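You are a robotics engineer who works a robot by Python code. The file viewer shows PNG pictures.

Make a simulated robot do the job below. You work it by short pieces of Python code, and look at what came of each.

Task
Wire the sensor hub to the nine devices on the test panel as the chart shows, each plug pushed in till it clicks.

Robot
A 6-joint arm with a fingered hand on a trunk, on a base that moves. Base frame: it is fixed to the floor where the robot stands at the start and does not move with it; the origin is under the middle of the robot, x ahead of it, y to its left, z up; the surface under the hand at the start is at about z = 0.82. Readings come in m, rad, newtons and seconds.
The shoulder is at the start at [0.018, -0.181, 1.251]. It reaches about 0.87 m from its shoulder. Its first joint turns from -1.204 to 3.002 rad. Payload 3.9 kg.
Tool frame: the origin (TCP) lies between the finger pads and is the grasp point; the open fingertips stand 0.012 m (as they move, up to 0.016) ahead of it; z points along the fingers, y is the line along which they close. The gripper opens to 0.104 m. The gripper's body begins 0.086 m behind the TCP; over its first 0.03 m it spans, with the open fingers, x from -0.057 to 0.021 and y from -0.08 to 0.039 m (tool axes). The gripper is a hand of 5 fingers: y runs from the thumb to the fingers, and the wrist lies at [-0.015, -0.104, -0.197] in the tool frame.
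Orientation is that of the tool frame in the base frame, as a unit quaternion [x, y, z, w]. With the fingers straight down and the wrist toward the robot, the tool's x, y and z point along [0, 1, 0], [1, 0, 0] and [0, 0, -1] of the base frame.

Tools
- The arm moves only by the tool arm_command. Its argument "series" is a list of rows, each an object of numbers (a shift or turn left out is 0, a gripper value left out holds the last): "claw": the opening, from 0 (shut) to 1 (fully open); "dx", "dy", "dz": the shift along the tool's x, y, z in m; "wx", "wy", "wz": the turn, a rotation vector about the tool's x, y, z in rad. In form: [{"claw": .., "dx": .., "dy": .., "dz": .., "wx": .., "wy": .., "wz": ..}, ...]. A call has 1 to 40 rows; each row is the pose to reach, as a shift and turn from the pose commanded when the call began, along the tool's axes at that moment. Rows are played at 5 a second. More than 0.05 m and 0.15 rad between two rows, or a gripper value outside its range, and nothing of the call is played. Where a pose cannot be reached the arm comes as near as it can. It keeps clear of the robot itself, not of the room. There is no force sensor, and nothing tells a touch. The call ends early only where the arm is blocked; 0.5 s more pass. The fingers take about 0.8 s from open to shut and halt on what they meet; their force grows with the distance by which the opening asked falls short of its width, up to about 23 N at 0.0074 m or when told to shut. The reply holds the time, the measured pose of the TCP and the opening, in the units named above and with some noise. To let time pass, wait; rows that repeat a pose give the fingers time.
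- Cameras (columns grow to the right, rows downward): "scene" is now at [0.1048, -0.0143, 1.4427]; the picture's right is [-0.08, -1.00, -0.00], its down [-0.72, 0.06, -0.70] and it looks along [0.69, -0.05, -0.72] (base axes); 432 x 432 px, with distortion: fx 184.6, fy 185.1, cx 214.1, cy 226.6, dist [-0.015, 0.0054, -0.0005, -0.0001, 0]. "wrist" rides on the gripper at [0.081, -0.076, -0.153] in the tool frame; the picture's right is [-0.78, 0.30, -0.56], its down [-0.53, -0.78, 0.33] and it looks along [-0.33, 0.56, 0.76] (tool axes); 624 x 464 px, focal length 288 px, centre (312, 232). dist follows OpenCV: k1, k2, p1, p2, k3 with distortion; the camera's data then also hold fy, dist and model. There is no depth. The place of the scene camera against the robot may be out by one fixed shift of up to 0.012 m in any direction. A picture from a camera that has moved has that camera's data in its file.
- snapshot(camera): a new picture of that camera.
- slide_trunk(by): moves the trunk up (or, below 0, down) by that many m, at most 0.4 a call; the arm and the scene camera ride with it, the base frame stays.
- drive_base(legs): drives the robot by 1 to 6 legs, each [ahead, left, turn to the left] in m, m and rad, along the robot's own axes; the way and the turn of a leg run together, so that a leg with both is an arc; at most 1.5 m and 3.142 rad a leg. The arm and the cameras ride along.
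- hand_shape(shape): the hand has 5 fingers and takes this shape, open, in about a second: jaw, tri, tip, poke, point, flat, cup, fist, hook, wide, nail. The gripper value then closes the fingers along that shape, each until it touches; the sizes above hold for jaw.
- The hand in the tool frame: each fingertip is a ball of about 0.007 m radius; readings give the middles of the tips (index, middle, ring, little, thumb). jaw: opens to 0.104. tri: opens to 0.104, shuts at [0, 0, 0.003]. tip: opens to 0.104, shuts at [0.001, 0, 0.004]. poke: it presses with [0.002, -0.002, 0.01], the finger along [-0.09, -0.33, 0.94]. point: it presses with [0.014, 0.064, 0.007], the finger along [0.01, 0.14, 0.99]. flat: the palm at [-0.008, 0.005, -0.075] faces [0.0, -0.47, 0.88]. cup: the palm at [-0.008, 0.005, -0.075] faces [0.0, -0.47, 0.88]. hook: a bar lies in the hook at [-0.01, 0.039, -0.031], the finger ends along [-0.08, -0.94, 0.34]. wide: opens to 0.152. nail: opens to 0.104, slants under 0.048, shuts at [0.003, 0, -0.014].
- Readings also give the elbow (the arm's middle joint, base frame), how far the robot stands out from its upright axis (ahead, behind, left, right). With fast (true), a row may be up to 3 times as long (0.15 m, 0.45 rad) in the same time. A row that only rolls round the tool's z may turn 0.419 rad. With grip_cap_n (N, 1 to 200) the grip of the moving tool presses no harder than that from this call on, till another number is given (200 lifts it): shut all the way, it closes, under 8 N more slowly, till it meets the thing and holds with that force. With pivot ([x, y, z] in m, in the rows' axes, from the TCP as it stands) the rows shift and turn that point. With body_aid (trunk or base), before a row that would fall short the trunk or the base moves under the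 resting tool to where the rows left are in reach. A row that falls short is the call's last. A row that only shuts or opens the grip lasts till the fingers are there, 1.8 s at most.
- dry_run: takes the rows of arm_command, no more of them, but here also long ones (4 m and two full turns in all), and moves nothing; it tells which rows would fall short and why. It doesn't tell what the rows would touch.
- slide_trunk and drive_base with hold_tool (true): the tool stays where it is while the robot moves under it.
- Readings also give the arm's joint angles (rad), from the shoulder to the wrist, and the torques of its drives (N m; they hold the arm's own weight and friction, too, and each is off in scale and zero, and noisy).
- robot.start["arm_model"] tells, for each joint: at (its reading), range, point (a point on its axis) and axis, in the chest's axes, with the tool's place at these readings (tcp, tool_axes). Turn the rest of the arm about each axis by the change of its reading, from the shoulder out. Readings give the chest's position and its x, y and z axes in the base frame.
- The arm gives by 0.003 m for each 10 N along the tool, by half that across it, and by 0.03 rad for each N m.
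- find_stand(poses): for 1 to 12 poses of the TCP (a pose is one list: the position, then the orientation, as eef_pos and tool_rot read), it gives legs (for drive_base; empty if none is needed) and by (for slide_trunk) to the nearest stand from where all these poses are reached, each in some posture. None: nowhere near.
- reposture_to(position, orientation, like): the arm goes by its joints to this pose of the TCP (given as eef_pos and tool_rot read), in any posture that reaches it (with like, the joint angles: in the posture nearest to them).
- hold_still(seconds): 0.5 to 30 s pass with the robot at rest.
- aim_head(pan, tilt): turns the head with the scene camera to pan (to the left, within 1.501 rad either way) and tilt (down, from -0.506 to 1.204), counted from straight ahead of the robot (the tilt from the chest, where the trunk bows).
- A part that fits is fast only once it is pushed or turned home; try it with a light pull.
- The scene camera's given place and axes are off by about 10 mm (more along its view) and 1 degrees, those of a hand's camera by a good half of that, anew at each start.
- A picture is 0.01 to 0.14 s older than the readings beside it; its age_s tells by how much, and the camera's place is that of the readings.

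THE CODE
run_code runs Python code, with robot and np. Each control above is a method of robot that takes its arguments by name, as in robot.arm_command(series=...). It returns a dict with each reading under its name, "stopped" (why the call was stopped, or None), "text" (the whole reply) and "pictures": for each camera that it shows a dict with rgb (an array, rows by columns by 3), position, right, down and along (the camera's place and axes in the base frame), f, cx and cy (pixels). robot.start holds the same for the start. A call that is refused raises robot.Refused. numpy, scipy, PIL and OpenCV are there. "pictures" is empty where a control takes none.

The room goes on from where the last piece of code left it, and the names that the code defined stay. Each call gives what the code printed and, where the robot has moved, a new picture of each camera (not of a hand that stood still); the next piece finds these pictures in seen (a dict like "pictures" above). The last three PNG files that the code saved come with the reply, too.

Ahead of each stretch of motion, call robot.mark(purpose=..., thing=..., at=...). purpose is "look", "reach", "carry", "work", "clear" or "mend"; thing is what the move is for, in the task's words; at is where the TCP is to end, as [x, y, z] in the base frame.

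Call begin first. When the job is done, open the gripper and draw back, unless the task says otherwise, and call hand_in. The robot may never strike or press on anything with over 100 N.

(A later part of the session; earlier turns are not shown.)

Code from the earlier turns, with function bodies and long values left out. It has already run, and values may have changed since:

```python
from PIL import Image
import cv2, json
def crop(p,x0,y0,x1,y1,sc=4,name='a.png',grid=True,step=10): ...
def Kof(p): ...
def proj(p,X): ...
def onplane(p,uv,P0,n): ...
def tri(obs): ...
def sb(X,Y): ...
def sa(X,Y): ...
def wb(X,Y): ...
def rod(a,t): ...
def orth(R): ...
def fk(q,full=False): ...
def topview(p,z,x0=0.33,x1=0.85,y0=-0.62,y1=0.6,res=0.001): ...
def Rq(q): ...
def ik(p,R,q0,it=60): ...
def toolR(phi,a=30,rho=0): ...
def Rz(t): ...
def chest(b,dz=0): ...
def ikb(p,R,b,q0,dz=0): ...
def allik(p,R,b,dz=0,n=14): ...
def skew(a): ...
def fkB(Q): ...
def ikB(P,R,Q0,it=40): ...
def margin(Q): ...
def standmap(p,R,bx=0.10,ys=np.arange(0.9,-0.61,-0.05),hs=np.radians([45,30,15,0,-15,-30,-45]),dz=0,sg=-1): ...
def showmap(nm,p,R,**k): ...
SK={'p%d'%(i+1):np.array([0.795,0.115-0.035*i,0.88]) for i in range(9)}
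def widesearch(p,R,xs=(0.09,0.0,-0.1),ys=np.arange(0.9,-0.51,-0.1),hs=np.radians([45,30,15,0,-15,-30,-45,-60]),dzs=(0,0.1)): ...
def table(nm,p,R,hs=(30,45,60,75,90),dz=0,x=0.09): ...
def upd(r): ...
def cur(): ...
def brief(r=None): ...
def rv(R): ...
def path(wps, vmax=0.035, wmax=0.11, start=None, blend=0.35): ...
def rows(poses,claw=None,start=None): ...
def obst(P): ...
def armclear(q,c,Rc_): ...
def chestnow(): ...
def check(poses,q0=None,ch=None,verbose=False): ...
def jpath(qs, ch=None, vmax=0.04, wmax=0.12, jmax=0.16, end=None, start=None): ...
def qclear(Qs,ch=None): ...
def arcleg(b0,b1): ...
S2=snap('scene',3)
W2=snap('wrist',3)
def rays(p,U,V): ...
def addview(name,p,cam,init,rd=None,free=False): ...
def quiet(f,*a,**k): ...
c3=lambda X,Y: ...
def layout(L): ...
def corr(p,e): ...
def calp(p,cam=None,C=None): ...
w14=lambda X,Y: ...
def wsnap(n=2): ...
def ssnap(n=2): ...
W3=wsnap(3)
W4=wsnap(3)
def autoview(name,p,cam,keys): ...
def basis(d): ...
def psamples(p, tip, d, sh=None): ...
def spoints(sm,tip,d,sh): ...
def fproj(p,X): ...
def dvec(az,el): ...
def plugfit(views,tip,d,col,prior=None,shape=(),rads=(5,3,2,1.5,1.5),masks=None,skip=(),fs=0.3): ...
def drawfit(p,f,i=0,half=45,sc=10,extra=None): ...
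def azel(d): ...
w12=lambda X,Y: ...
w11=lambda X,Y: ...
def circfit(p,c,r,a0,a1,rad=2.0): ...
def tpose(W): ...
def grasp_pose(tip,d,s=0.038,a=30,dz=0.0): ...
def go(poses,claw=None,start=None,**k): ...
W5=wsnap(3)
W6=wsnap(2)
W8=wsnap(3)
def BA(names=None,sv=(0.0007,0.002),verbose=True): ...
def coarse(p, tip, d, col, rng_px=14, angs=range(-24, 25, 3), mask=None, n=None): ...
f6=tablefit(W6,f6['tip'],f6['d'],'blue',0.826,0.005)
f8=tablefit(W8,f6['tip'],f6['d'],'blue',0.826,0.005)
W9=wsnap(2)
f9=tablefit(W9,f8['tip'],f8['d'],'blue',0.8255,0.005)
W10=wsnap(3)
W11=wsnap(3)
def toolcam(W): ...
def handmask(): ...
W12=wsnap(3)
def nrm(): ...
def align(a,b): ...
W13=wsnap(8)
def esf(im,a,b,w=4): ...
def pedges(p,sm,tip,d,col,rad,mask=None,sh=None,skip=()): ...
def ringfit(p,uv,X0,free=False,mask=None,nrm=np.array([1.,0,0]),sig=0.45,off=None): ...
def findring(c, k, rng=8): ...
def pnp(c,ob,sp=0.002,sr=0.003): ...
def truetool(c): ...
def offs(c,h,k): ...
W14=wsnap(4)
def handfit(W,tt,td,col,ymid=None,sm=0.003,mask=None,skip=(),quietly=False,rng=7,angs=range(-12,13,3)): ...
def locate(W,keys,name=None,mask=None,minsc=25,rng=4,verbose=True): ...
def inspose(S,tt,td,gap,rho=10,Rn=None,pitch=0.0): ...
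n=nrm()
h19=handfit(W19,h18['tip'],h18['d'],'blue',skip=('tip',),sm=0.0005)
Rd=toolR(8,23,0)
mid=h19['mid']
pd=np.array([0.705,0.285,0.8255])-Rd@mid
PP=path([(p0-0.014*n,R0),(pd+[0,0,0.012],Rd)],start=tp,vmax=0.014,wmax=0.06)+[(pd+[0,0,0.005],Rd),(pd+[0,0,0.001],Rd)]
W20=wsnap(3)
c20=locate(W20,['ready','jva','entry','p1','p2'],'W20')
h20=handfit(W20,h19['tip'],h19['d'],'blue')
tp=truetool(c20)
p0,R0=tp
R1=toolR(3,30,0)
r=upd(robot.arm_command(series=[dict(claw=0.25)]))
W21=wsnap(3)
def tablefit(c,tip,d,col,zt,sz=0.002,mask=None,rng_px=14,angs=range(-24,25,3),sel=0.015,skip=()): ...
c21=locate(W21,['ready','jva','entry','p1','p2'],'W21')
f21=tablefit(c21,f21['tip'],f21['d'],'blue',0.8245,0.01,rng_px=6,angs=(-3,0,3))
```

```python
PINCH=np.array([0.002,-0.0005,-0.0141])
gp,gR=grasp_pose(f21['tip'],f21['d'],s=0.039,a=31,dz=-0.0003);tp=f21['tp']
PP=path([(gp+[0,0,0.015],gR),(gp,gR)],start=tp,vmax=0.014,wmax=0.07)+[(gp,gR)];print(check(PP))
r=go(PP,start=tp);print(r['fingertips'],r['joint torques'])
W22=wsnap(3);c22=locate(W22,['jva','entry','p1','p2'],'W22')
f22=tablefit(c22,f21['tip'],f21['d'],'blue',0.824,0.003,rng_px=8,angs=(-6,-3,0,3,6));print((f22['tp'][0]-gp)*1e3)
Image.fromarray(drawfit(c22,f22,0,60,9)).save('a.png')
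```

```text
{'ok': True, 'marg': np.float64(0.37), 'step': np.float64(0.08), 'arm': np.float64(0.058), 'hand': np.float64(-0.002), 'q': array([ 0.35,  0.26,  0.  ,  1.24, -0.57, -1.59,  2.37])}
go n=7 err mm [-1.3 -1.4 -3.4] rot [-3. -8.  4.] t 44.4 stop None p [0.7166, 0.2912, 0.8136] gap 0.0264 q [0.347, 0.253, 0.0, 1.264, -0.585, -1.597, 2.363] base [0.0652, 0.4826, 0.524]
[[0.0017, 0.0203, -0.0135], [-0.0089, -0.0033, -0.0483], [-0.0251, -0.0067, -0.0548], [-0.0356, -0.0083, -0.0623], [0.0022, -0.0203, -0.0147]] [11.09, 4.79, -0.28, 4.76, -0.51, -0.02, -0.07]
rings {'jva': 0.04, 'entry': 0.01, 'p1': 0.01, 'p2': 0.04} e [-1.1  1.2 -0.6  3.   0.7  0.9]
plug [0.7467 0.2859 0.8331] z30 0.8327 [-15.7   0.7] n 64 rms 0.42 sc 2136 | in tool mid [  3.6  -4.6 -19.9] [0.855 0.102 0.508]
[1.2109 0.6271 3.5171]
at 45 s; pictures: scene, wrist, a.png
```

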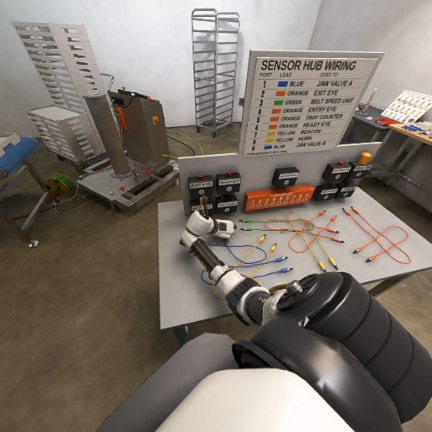

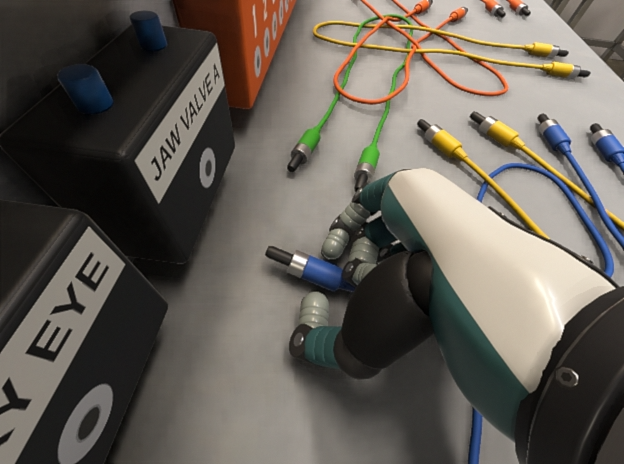

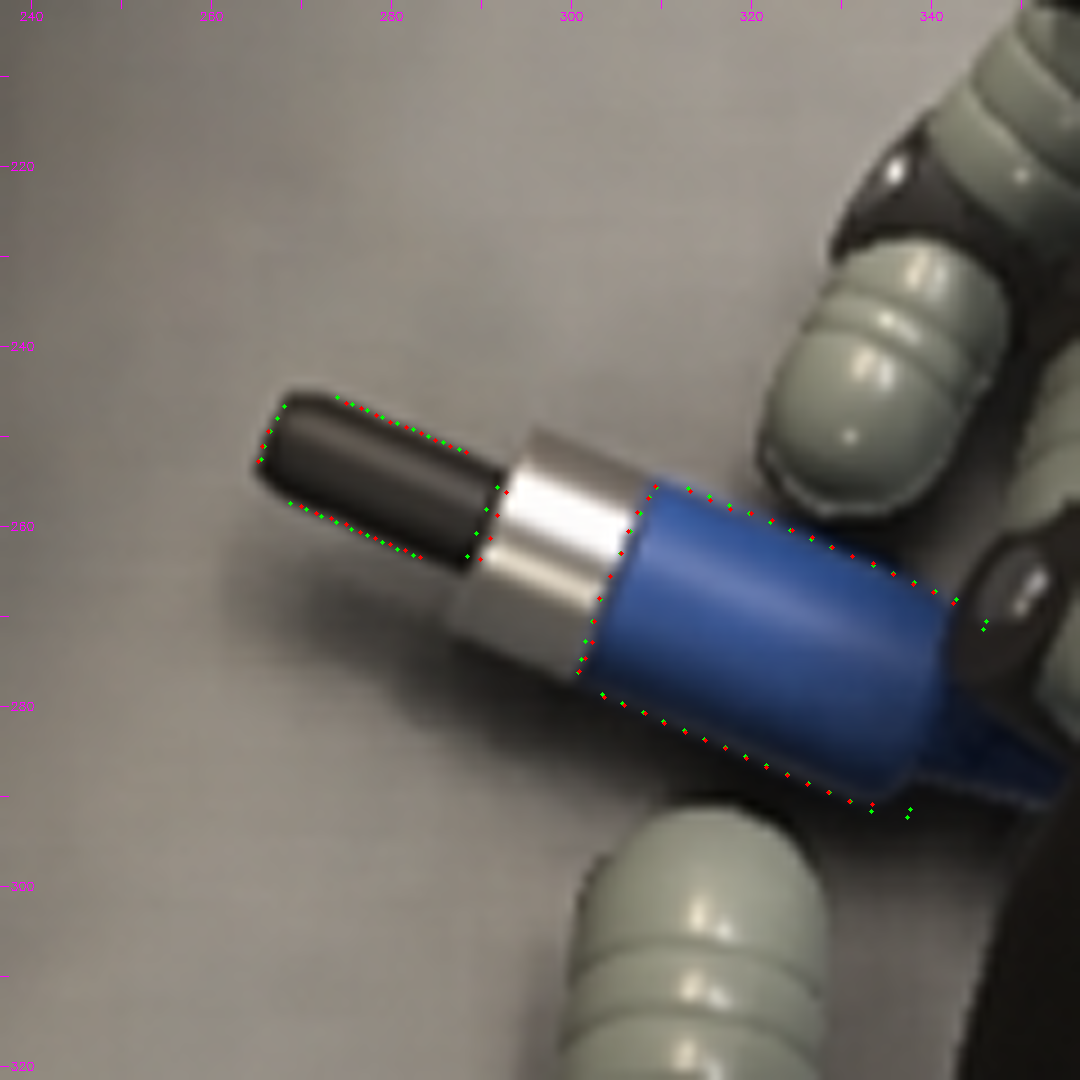

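```python
for el in(5,10,15):
    d=dvec(np.radians(-12),np.radians(el));t=np.array([0.747,0.2855,0.824+0.045*np.sin(np.radians(el))]);t,d,sc=coarse(c22,t,d,'blue',12,range(-9,10,3))
    f=plugfit([c22],t,d,'blue',rads=(2,1.5,1.5,1.5));print(f['tip'],azel(f['d']),f['rms'],f['tip']-0.047*f['d'])
S22=ssnap(3)
Image.fromarray(np.hstack([crop(W22,315,190,415,310,8,None),crop(W12,315,190,415,310,8,None)])).save('a.png')
crop(S2,225,60,305,150,12,'b.png')
```

```text
[0.7468 0.2859 0.8333] [-15.2   1.7] 0.30904751630753896 [0.7015 0.2982 0.8319]
[0.7468 0.2859 0.8333] [-15.2   1.7] 0.30904588154489165 [0.7015 0.2982 0.8319]
[0.7468 0.2859 0.8333] [-15.2   1.7] 0.30882358805357196 [0.7015 0.2982 0.8319]
at 45 s; pictures: a.png, b.png
```

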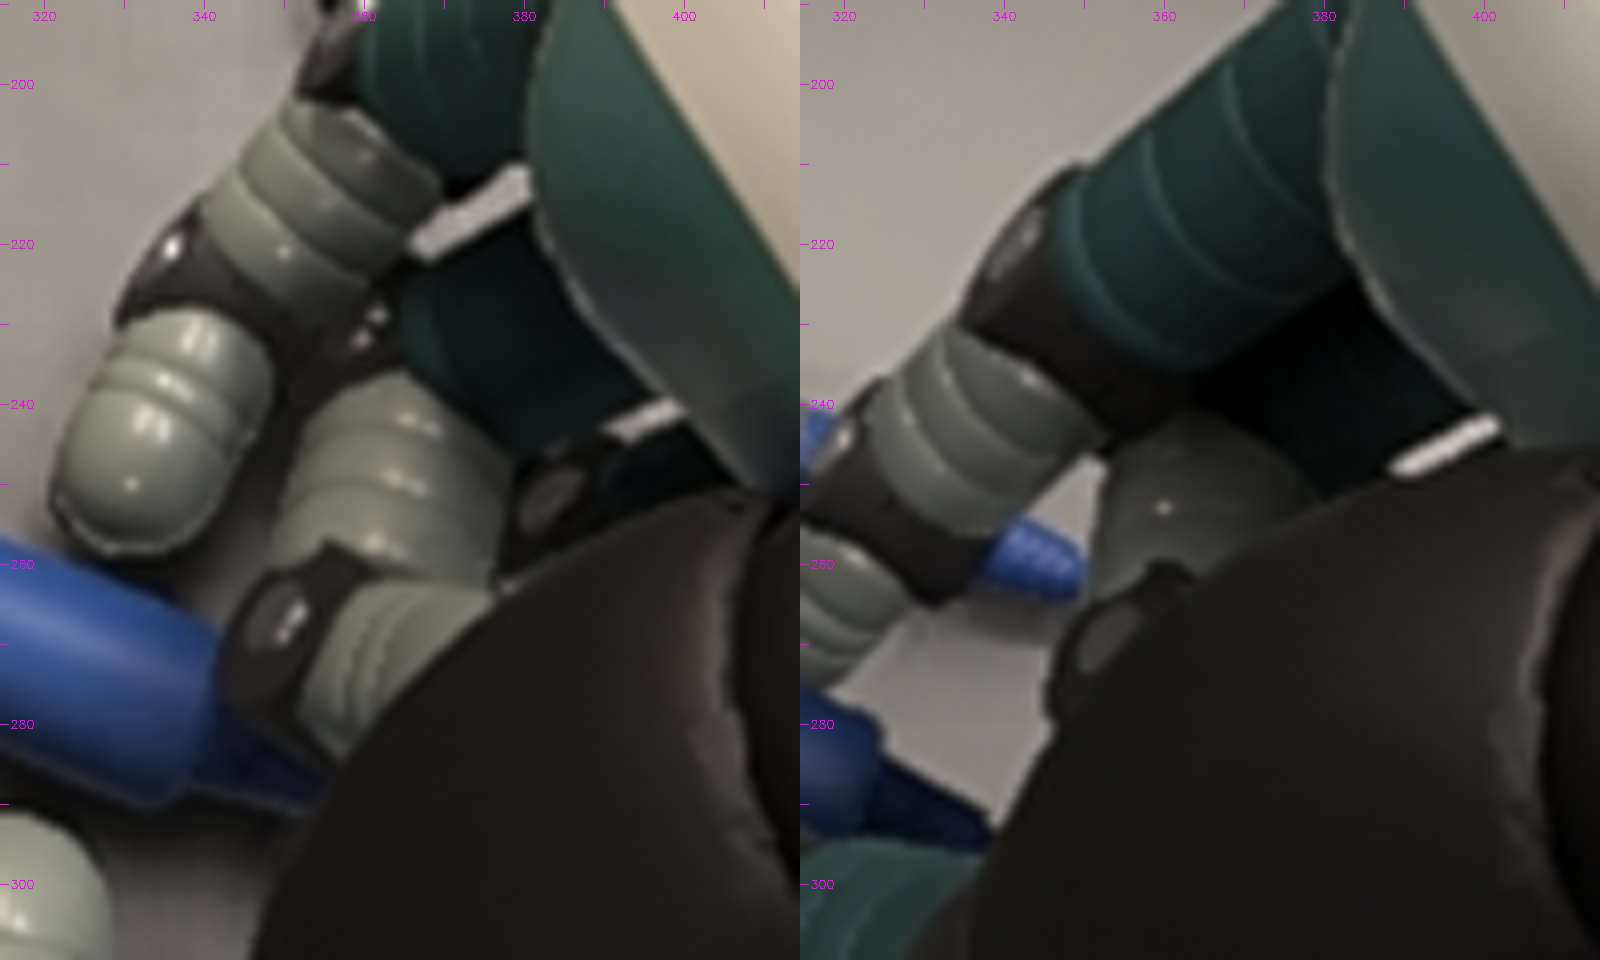

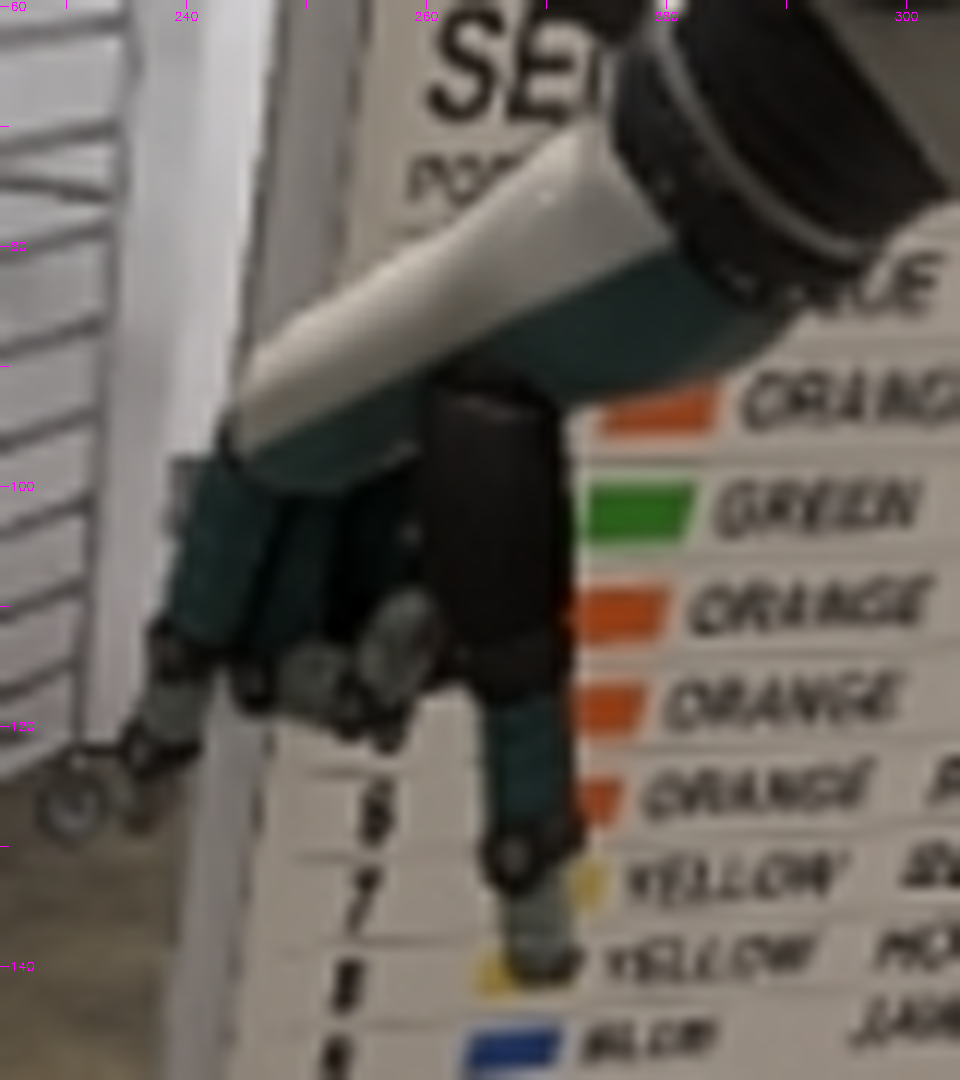

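```python
cs=calp(S2);cw=calp(W2);p2,R2=truetool(cw)
s12=lambda X,Y:(225+X/12-.5,60+Y/12-.5)
for nm,a,b in[('thumb IP cap',s12(512,855),(287,359.5)),('index PIP cap',s12(172,660),(350.5,196)),('index DIP cap',s12(142,752),(337,206.5)),('mid PIP cap',s12(255,688),(358,230.5)),('mid DIP cap',s12(345,705),(349.3,266.8))]:
    X,e=tri([(cs,a),(cw,b)]);print(nm,(R2.T@(X-p2)*1e3).round(1),e)
tips=np.array(W2['rd']['fingertips']);ex=proj(cs,tips@R2.T+p2)
im=crop(S2,225,90,285,150,18,None)
for q in ex: cv2.drawMarker(im,tuple(((q-[225,90]+.5)*18).astype(int).tolist()),(255,255,0),0,14,1)
Image.fromarray(im).save('a.png')
tc=toolcam(W22)
for x in(-0.002,-0.004):print(x,onplane(tc,(349.3,266.8),[x,0,0],np.array([1.,0,0]))*1e3,onplane(tc,(354,269),[x,0,0],np.array([1.,0,0]))*1e3,onplane(tc,(358.5,230.5),[x,0,0],np.array([1.,0,0]))*1e3)
for x in(0.009,0.011):print('index caps',x,onplane(tc,(335,221),[x,0,0],np.array([1.,0,0]))*1e3,onplane(tc,(355,196.5),[x,0,0],np.array([1.,0,0]))*1e3)
```

```text
thumb IP cap [  8.  -54.5 -16. ] [array([-0.1,  0. ]), array([0.1, 0.5])]
index PIP cap [ 10.7  44.6 -32. ] [array([-0.5, -0.5]), array([-0.6,  2.8])]
index DIP cap [ 5.4 54.2 -8.7] [array([-0.2, -0.1]), array([-0.1,  0.8])]
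mid PIP cap [ -6.1  32.2 -25.5] [array([-0.2, -0.1]), array([-0.1,  1.2])]
mid DIP cap [ -4.4   3.5 -28.5] [array([0.1, 0. ]), array([-0. , -0.5])]
-0.002 [ -2.       0.683  -32.1778] [ -2.      -2.154  -37.0235] [ -2.      27.4596 -31.7533]
-0.004 [ -4.       2.7124 -29.2789] [ -4.      -0.1946 -34.2441] [ -4.      30.1496 -28.8439]
index caps 0.009 [  9.      33.2302 -19.3094] [  9.      46.6481 -34.3341]
index caps 0.011 [ 11.      29.9533 -23.0308] [ 11.      42.9882 -37.6266]
at 45 s; pictures: a.png
```

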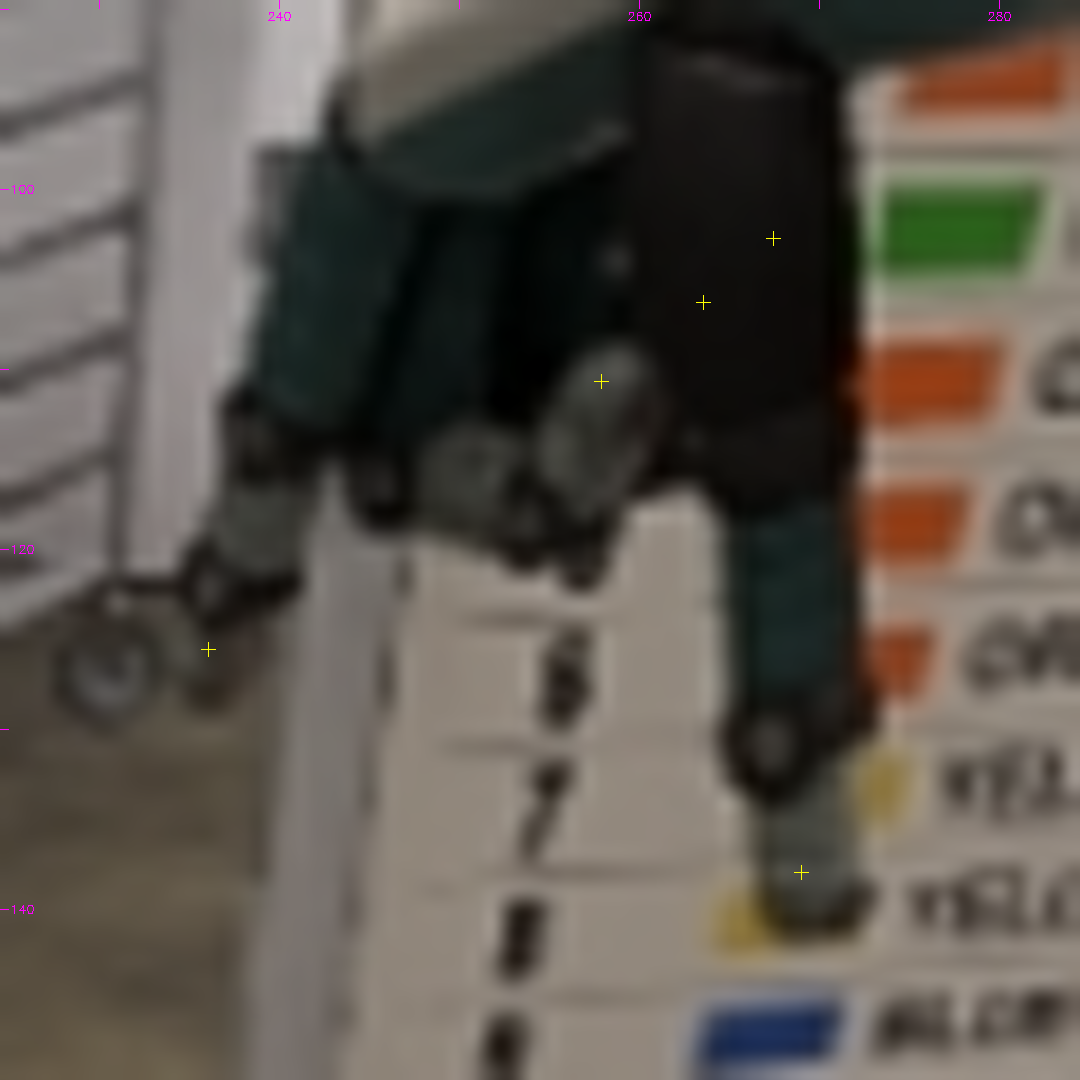

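```python
tp=f22['tp'];gp,gR=grasp_pose(np.array([0.748,0.2845,0.823]),dvec(np.radians(-12),0),s=0.043,a=27,dz=0.010)
r=go(path([(gp,gR)],start=tp,vmax=0.006,wmax=0.04),start=tp);print(r['joint torques'])
W23=wsnap(3);c23=locate(W23,['jva','entry','p1','p2'],'W23')
f23=tablefit(c23,f21['tip'],f21['d'],'blue',0.824,0.003,rng_px=10,angs=range(-12,13,3));print((f23['tp'][0]-gp)*1e3)
Image.fromarray(drawfit(c23,f23,0,60,9)).save('a.png')
```

```text
go n=4 err mm [-0.2 -1.1  1.6] rot [-0. -1. -3.] t 45.7 stop None p [0.7106, 0.2931, 0.8179] gap 0.0261 q [0.389, 0.253, 0.0, 1.248, -0.546, -1.684, 2.327] base [0.0652, 0.4827, 0.524]
[13.61, 5.78, 0.01, 6.3, -1.28, -0.25, 0.14]
rings {'jva': 0.02, 'entry': 0.0, 'p1': 0.02, 'p2': 0.01} e [ 0.2  1.   0.2  0.5 -0.4 -1. ]
plug [0.7499 0.2841 0.8232] z30 0.8242 [-11.5  -1.8] n 62 rms 0.31 sc 2189 | in tool mid [ 4.7  0.1 -6.7] [ 0.875 -0.011  0.484]
[ 1.2372  0.0123 -3.1615]
at 46 s; pictures: scene, wrist, a.png
```

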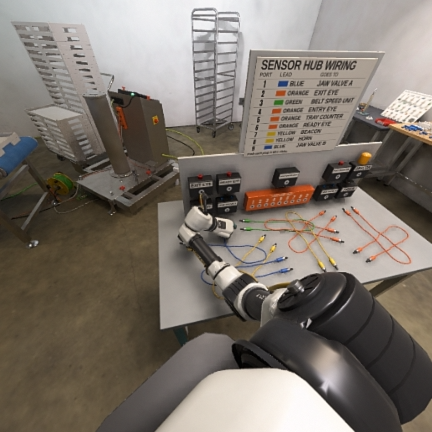

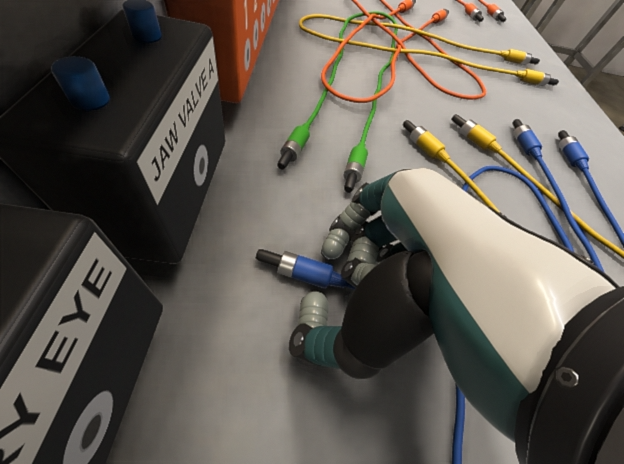

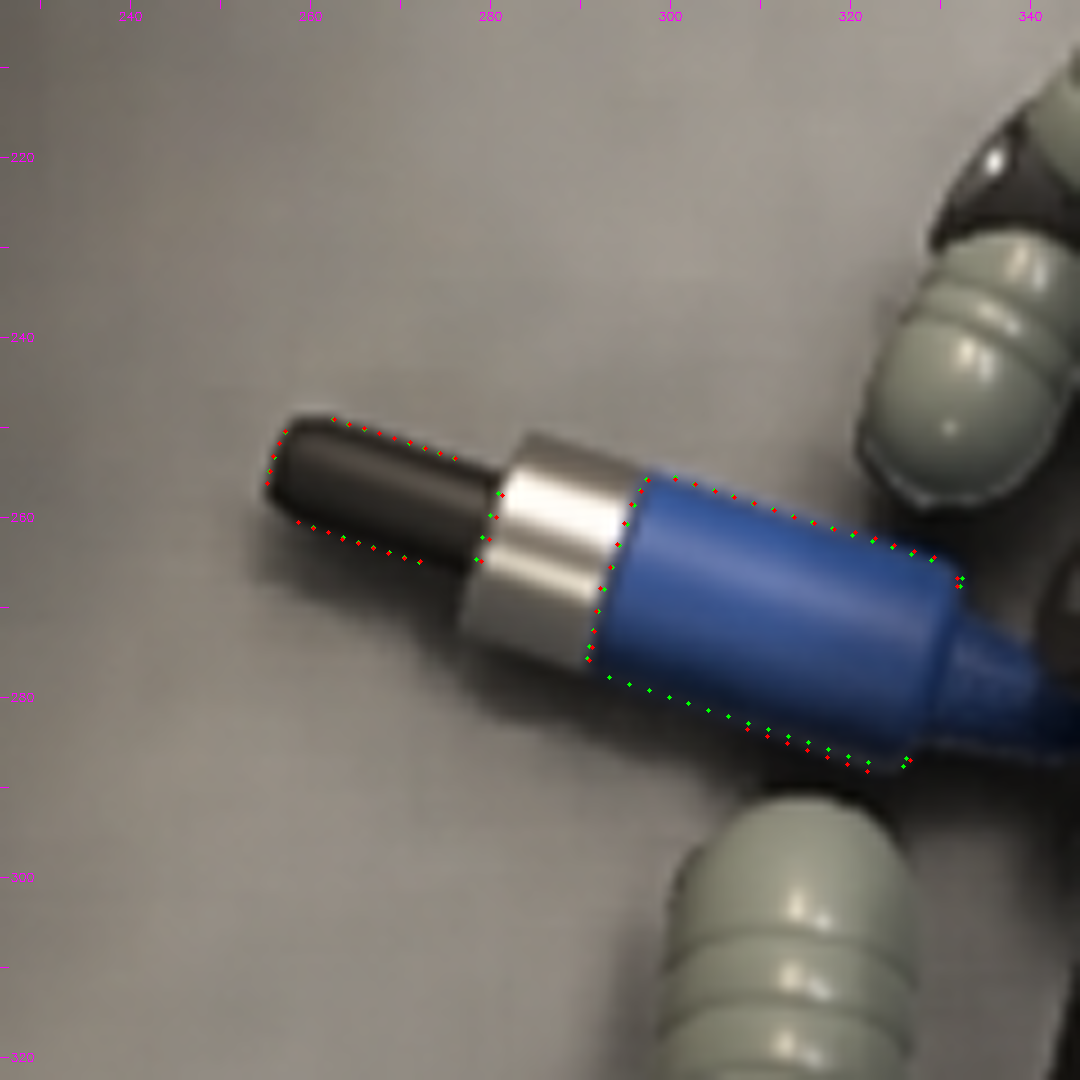

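```python
p0,R0=f23['tp']
r=go([(p0+[0,0,-0.003],R0),(p0+[0,0,-0.0055],R0),(p0+[0,0,-0.0055],R0)],start=(p0,R0));print(r['fingertips'],r['joint torques'])
W24=wsnap(2);c24=locate(W24,['jva','entry','p1','p2']);print((truetool(c24)[0]-p0)*1e3)
r=upd(robot.arm_command(series=[dict(claw=0.0),dict(claw=0.0),dict(claw=0.0),dict(claw=0.0)],grip_cap_n=8));brief();print(r['fingertips'],r['joint torques'])
W25=wsnap(3);c25=locate(W25,['jva','entry','p1','p2']);print((truetool(c25)[0]-p0)*1e3)
Image.fromarray(np.hstack([crop(W24,245,215,365,335,7,None),crop(W25,245,215,365,335,7,None)])).save('a.png')
```

```text
go n=3 err mm [ 1.9 -1.9 -2.5] rot [1. 0. 0.] t 46.6 stop None p [0.7097, 0.2939, 0.8134] gap 0.0265 q [0.389, 0.251, 0.0, 1.236, -0.548, -1.676, 2.334] base [0.0652, 0.4826, 0.524]
[[0.0017, 0.0203, -0.0135], [-0.0087, -0.0039, -0.0467], [-0.0251, -0.0067, -0.0548], [-0.0356, -0.0083, -0.0623], [0.0034, -0.0213, -0.0164]] [11.91, 4.27, -0.27, 4.82, -0.69, -0.14, -0.06]
rings {'jva': 0.01, 'entry': 0.0, 'p1': 0.02, 'p2': 0.02} e [-0.4 -0.9 -0.1 -0.2  1.   1.8]
[-0.5666 -0.0638 -3.362 ]
t 48.0 stop None p [0.7115, 0.2937, 0.8123] gap 0.0108 q [0.389, 0.251, 0.0, 1.234, -0.546, -1.674, 2.335] base [0.0652, 0.4827, 0.524]
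[[0.0042, 0.011, -0.0136], [-0.0094, -0.0045, -0.0504], [-0.0243, -0.0068, -0.0582], [-0.0361, -0.0082, -0.0648], [0.0021, -0.0139, -0.016]] [12.3, 4.76, 0.14, 4.99, -1.04, -0.21, 0.12]
rings {'jva': 0.03, 'entry': 0.0, 'p1': 0.05, 'p2': 0.05} e [-0.2 -0.8 -0.1  0.3  1.1  1.9]
[-0.3215  0.2778 -3.9027]
at 48 s; pictures: scene, wrist, a.png
```

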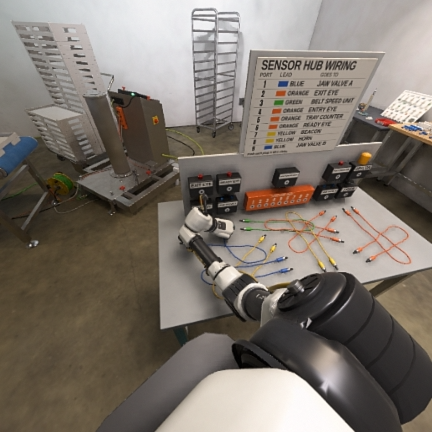

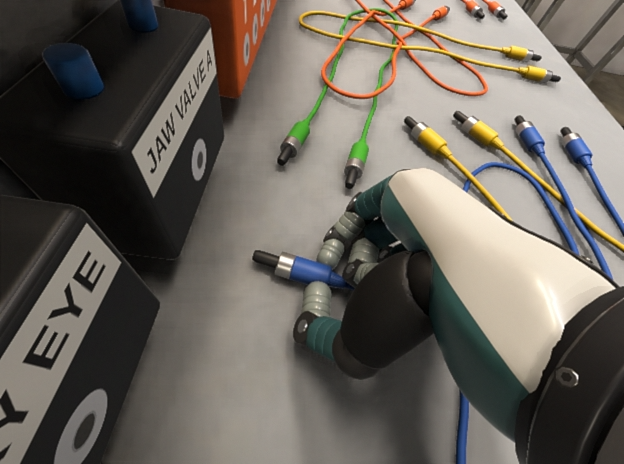

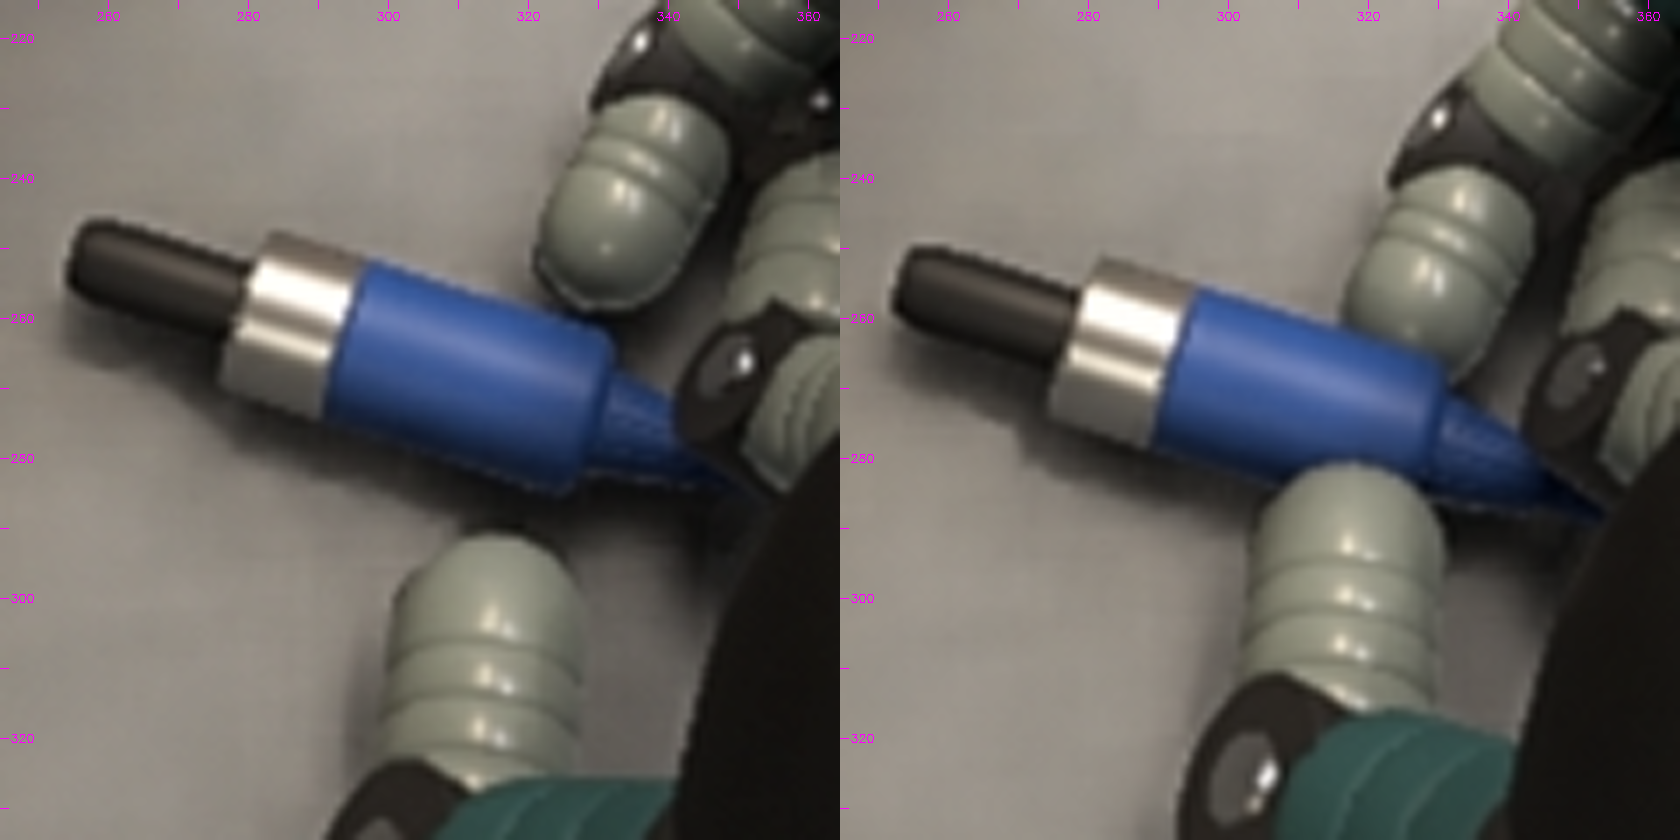

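```python
def mkmask(poly):
    m=np.ones((464,624),np.uint8);cv2.fillPoly(m,[np.array(poly)],0);return m>0
HM=mkmask([(301,300),(302,287),(308,280),(317,278),(326,280),(333,288),(341,285),(339,272),(352,255),(400,240),(624,200),(624,464),(290,464),(290,315)])
p0,R0=truetool(c25)
h25=handfit(W25,f23['tt']+[0,0,-0.003],f23['td'],'blue')
robot.mark(purpose='carry',thing='blue lead plug to jaw valve A',at=[0.76,0.26,0.86])
r=go([(p0+[0,0,h],R0) for h in(0.006,0.014,0.022,0.032,0.038)],start=(p0,R0));print(r['fingertips'],r['joint torques'])
W26=wsnap(3);h26=handfit(W26,h25['tip'],h25['d'],'blue')
Image.fromarray(drawfit(h26['cW'],h26,0,60,9)).save('a.png')
```

```text
in hand tip [40.1 -2.9 10.2] mid [ 5.7 -0.3 -5.7] yaw -3.8 tilt 24.9 n 56 rms 0.25 sd 0.35
go n=5 err mm [ 1.1 -1.7 -0.2] rot [1. 4. 1.] t 49.4 stop None p [0.7102, 0.294, 0.8507] gap 0.0092 q [0.405, 0.269, 0.0, 1.335, -0.539, -1.768, 2.265] base [0.0652, 0.4826, 0.524]
[[0.0023, 0.0112, -0.0136], [-0.0079, -0.003, -0.0559], [-0.0251, -0.0062, -0.0632], [-0.0359, -0.0066, -0.0679], [0.0031, -0.0141, -0.015]] [14.07, 5.36, 0.34, 5.93, -1.43, -0.11, 0.03]
in hand tip [39.9 -4.   9.2] mid [ 6.9 -3.  -9.6] yaw -1.5 tilt 29.7 n 60 rms 0.26 sd 0.33
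at 49 s; pictures: scene, wrist, a.png
```

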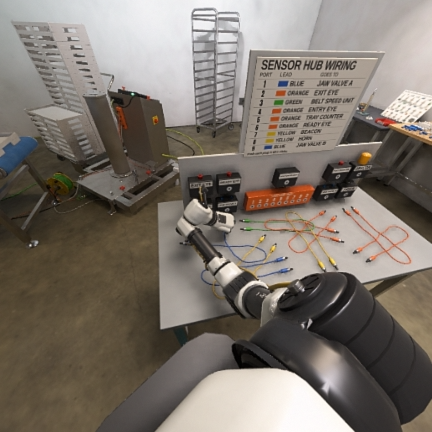

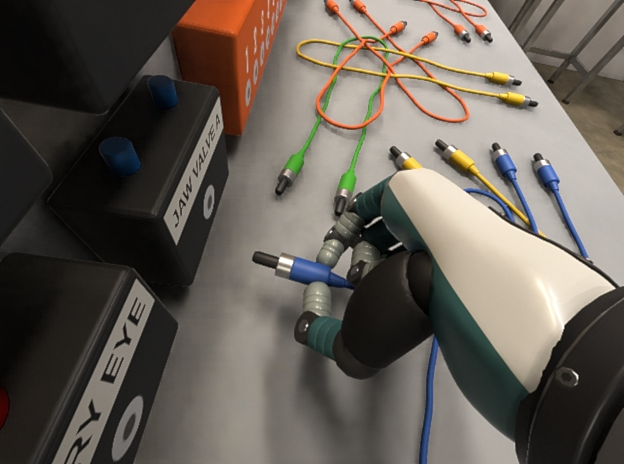

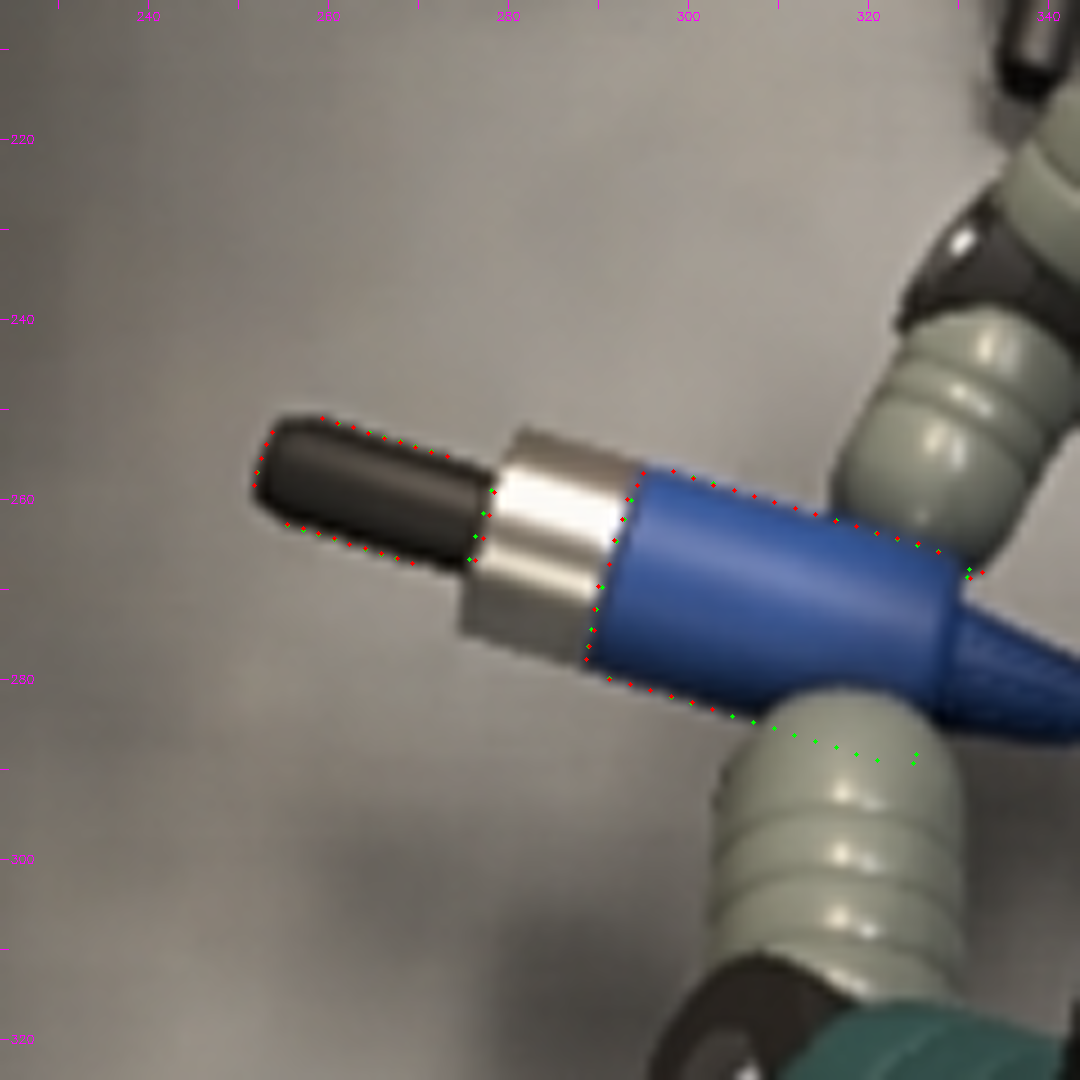

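```python
quiet(BA)
allk=list(SK)
CV={}
for nm,W,ks in[('W2',W2,['exit','entry','ready','jva','p1','p5','p6','p7','belt']),('W3',W3,['entry']),('W4',W4,['entry','exit','ready','jva','p1','p2']),('W5',W5,['entry','jva']),('W6',W6,['entry','jva']),('W8',W8,['entry','jva']),('W9',W9,['entry','jva']),('W11',W11,['entry','jva']),('W13',W13,['ready','jva','p1','p2']),('W14',W14,['ready','p1','p2']),('W20',W20,['jva','entry','p1','p2']),('W21',W21,['ready','jva','entry','p1','p2']),('W23',W23,['jva','entry','p1','p2']),('W24',W24,['jva','entry','p1','p2']),('W25',W25,['jva','entry','p1','p2']),('W26',W26,['jva','entry','p1','p2'])]:
    CV[nm]=locate(W,ks,verbose=False)
tg_,e=tri([(CV['W2'],(229.2,322.3)),(CV['W13'],(307,232)),(CV['W23'],(282,164))]);print(tg_,e)
vs=['W2','W3','W5','W6','W11','W13','W20','W21','W23','W24','W26']
fg=plugfit([CV[k] for k in vs],tg_,dvec(np.radians(77),0),'green',shape=('rp','s1','s2','s3','rb','rt'),rads=(4,3,2,1.5,1.5))
print(fg['tip'],azel(fg['d']),{k:round(v*1e3,2) for k,v in fg['sh'].items()},fg['rms'],fg['sd'])
i=0
for k,D in zip(vs,fg['D']):
    rr=fg['rr'][i:i+len(D[0])];i+=len(D[0]);kinds=np.array([x[0] for x in D[0]])
    print(k,len(rr),'rms %.2f'%np.sqrt(np.mean(rr**2)),{str(kk):round(float(rr[kinds==kk].mean()),2) for kk in set(kinds)})
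Image.fromarray(np.vstack([np.hstack([drawfit(CV[vs[i]],fg,i,32,8) for i in row]) for row in([1,3,5],[6,8,10])])).save('a.png')
```

```text
[0.7458 0.2037 0.8259] [array([-0.3, -0. ]), array([ 0.1, -0.6]), array([-0.4, -0. ])]
[0.7463 0.2041 0.8246] [75.5  0.6] {'rp': np.float64(3.89), 'rt': np.float64(3.42), 'ch': 1.2, 's1': np.float64(16.22), 's2': np.float64(23.82), 's3': np.float64(45.62), 'rb': np.float64(7.42), 'rc': 7.5} 0.268807129470117 [ 0.0432  0.1059  0.0557  0.0433  0.0672  0.0154 40.      0.1192  0.1387  0.0132  0.147 ]
W2 66 rms 0.22 {'front': 0.16, 'pin': -0.03, 'rear': -0.45, 'tip': -0.14, 'body': -0.21}
W3 61 rms 0.40 {'front': 0.53, 'pin': -0.02, 'rear': -0.38, 'tip': 0.42, 'body': -0.08}
W5 58 rms 0.31 {'front': -0.09, 'pin': -0.05, 'rear': -0.02, 'tip': 0.01, 'body': -0.05}
W6 43 rms 0.32 {'front': 0.13, 'body': -0.09, 'pin': -0.07, 'tip': 0.09}
W11 60 rms 0.29 {'front': -0.14, 'pin': -0.08, 'rear': 0.03, 'tip': 0.01, 'body': 0.03}
W13 63 rms 0.18 {'front': 0.03, 'pin': 0.12, 'rear': -0.16, 'tip': -0.05, 'body': 0.01}
W20 58 rms 0.30 {'front': -0.08, 'pin': -0.03, 'rear': 0.14, 'tip': 0.06, 'body': 0.0}
W21 62 rms 0.26 {'front': -0.01, 'pin': -0.01, 'rear': -0.03, 'tip': 0.14, 'body': -0.0}
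W23 57 rms 0.28 {'front': -0.08, 'pin': -0.07, 'rear': 0.11, 'tip': -0.09, 'body': 0.04}
W24 59 rms 0.31 {'front': -0.04, 'pin': -0.1, 'rear': 0.19, 'tip': -0.11, 'body': 0.02}
W26 61 rms 0.33 {'front': -0.19, 'pin': -0.09, 'rear': 0.2, 'tip': -0.04, 'body': 0.02}
at 49 s; pictures: a.png
```

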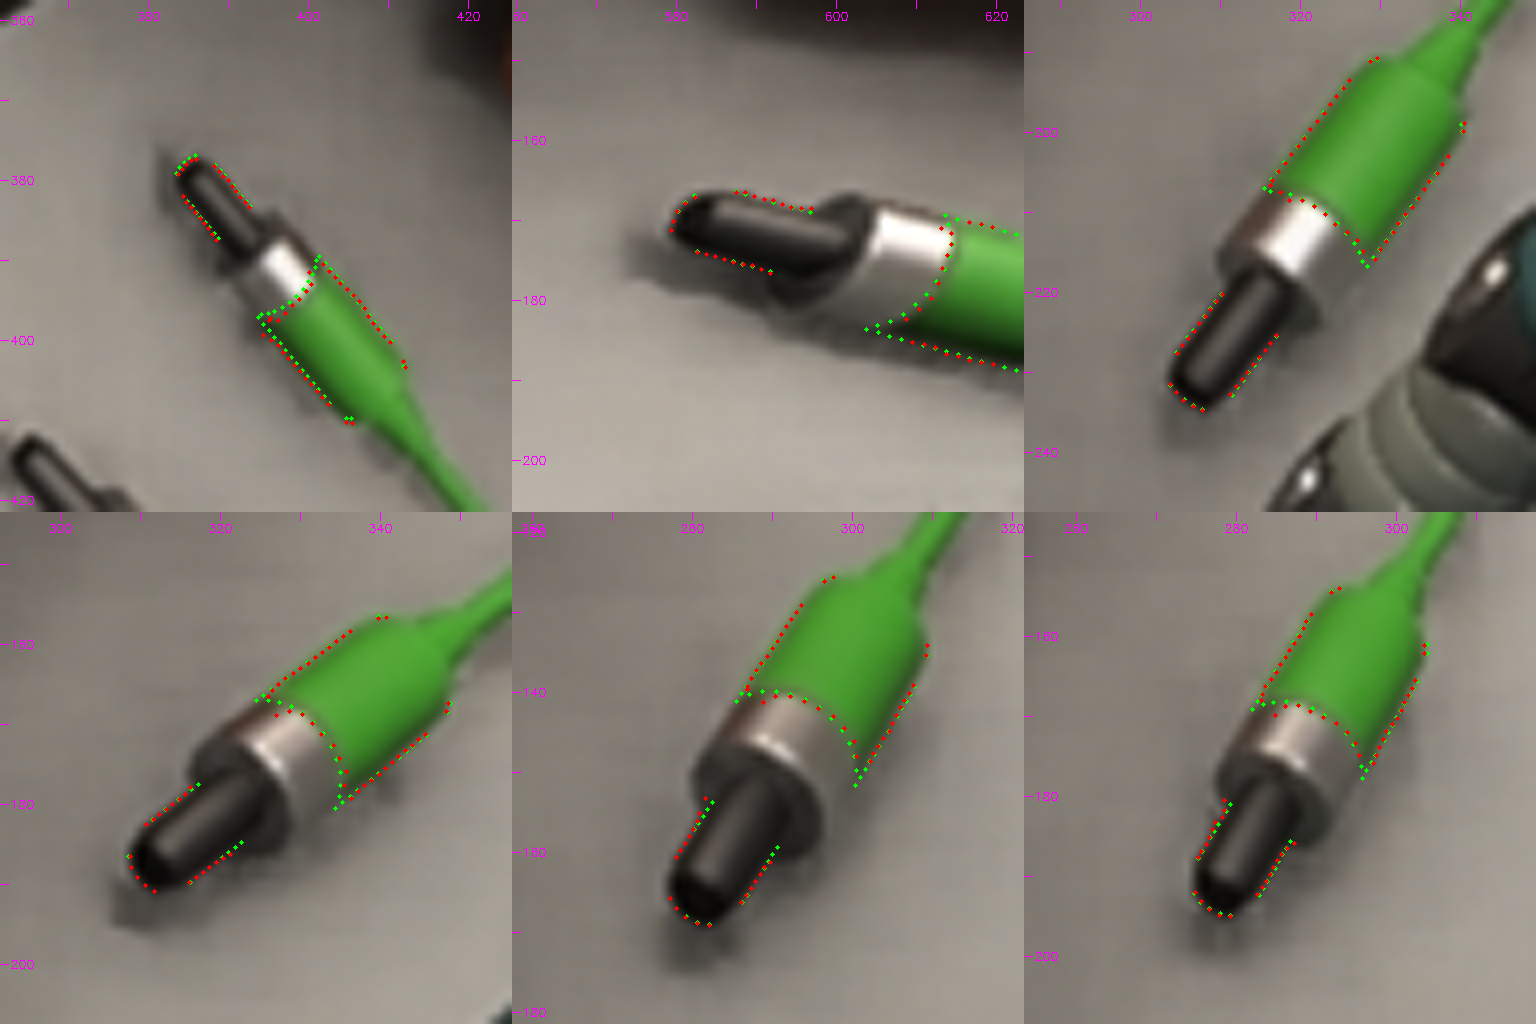

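```python
ZP=0.8243
CV['W10']=locate(W10,['entry','jva'],verbose=False)
HMtip=handmask()
TV=[('W5',f6,None),('W6',f6,None),('W8',f8,None),('W9',f9,None),('W21',f21,None),('W23',f23,None),('W24',f23,None)]
FT={}
for k,f,m in TV:
    c=CV[k];t=f['tip'].copy();t[2]=ZP;d=f['d']*[1,1,0];t,dd,_=coarse(c,t,d/np.linalg.norm(d),'blue',6,range(-3,4,3))
    ff=plugfit([c],t,dd,'blue',prior=lambda t,d:[(t[2]-ZP)/0.00002,(d[2])/0.0002],shape=('rp','s1','s2','s3','rb'),rads=(2,1.5,1.5),masks=[m]);FT[k]=ff
    kinds=np.array([x[0] for x in ff['D'][0][0]])
    print(k,{k:round(float(v)*1e3,2) for k,v in ff['sh'].items() if k in('rp','s1','s2','s3','rb')},ff['rms'].round(2),ff['n'],'front',ff['rr'][kinds=='front'].round(1),'rear',ff['rr'][kinds=='rear'].round(1))
```

```text
W5 {'rp': 3.8, 's1': 16.0, 's2': 24.88, 's3': 46.83, 'rb': 7.4} 0.25 65 front [ 0.5  0.3 -0.  -0.3 -0.3 -0.1  0.1  0.   0.  -0.   0. ] rear [-0.1  0.1]
W6 {'rp': 3.79, 's1': 16.0, 's2': 24.88, 's3': 47.75, 'rb': 7.25} 0.1 66 front [ 0.1  0.   0.2 -0.3 -0.2 -0.2 -0.1  0.   0.1  0.2  0.2] rear [ 0.2 -0.1 -0.1 -0. ]
W8 {'rp': 3.81, 's1': 16.08, 's2': 24.89, 's3': 47.72, 'rb': 7.29} 0.1 67 front [ 0.2  0.1 -0.1 -0.2 -0.3 -0.1 -0.1  0.1  0.1  0.1  0.1] rear [ 0.  -0.2  0.2  0.2]
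W9 {'rp': 3.81, 's1': 16.14, 's2': 25.02, 's3': 48.08, 'rb': 7.23} 0.11 67 front [ 0.1  0.2  0.  -0.3 -0.3 -0.  -0.  -0.   0.   0.   0.1] rear [ 0.  -0.2  0.1  0.1]
W21 {'rp': 3.83, 's1': 16.22, 's2': 24.75, 's3': 56.29, 'rb': 7.15} 0.11 52 front [ 0.   0.   0.1 -0.2 -0.2  0.   0.  -0.  -0.1  0.3  0.3] rear []
W23 {'rp': 3.79, 's1': 16.15, 's2': 24.47, 's3': 47.37, 'rb': 6.08} 0.23 70 front [ 0.1 -0.  -0.3 -0.5 -0.3 -0.   0.1  0.1  0.1  0.6  0.8] rear [-0.2 -0.2 -0.   0.3]
W24 {'rp': 3.82, 's1': 16.31, 's2': 24.75, 's3': 47.31, 'rb': 7.44} 0.2 64 front [ 0.7  0.5  0.4 -0.  -0.3 -0.2 -0.1 -0.1 -0.2  0.3  0.3] rear [-0.1 -0.4 -0.   0.3]
at 49 s; pictures: none, as the robot has not moved
```

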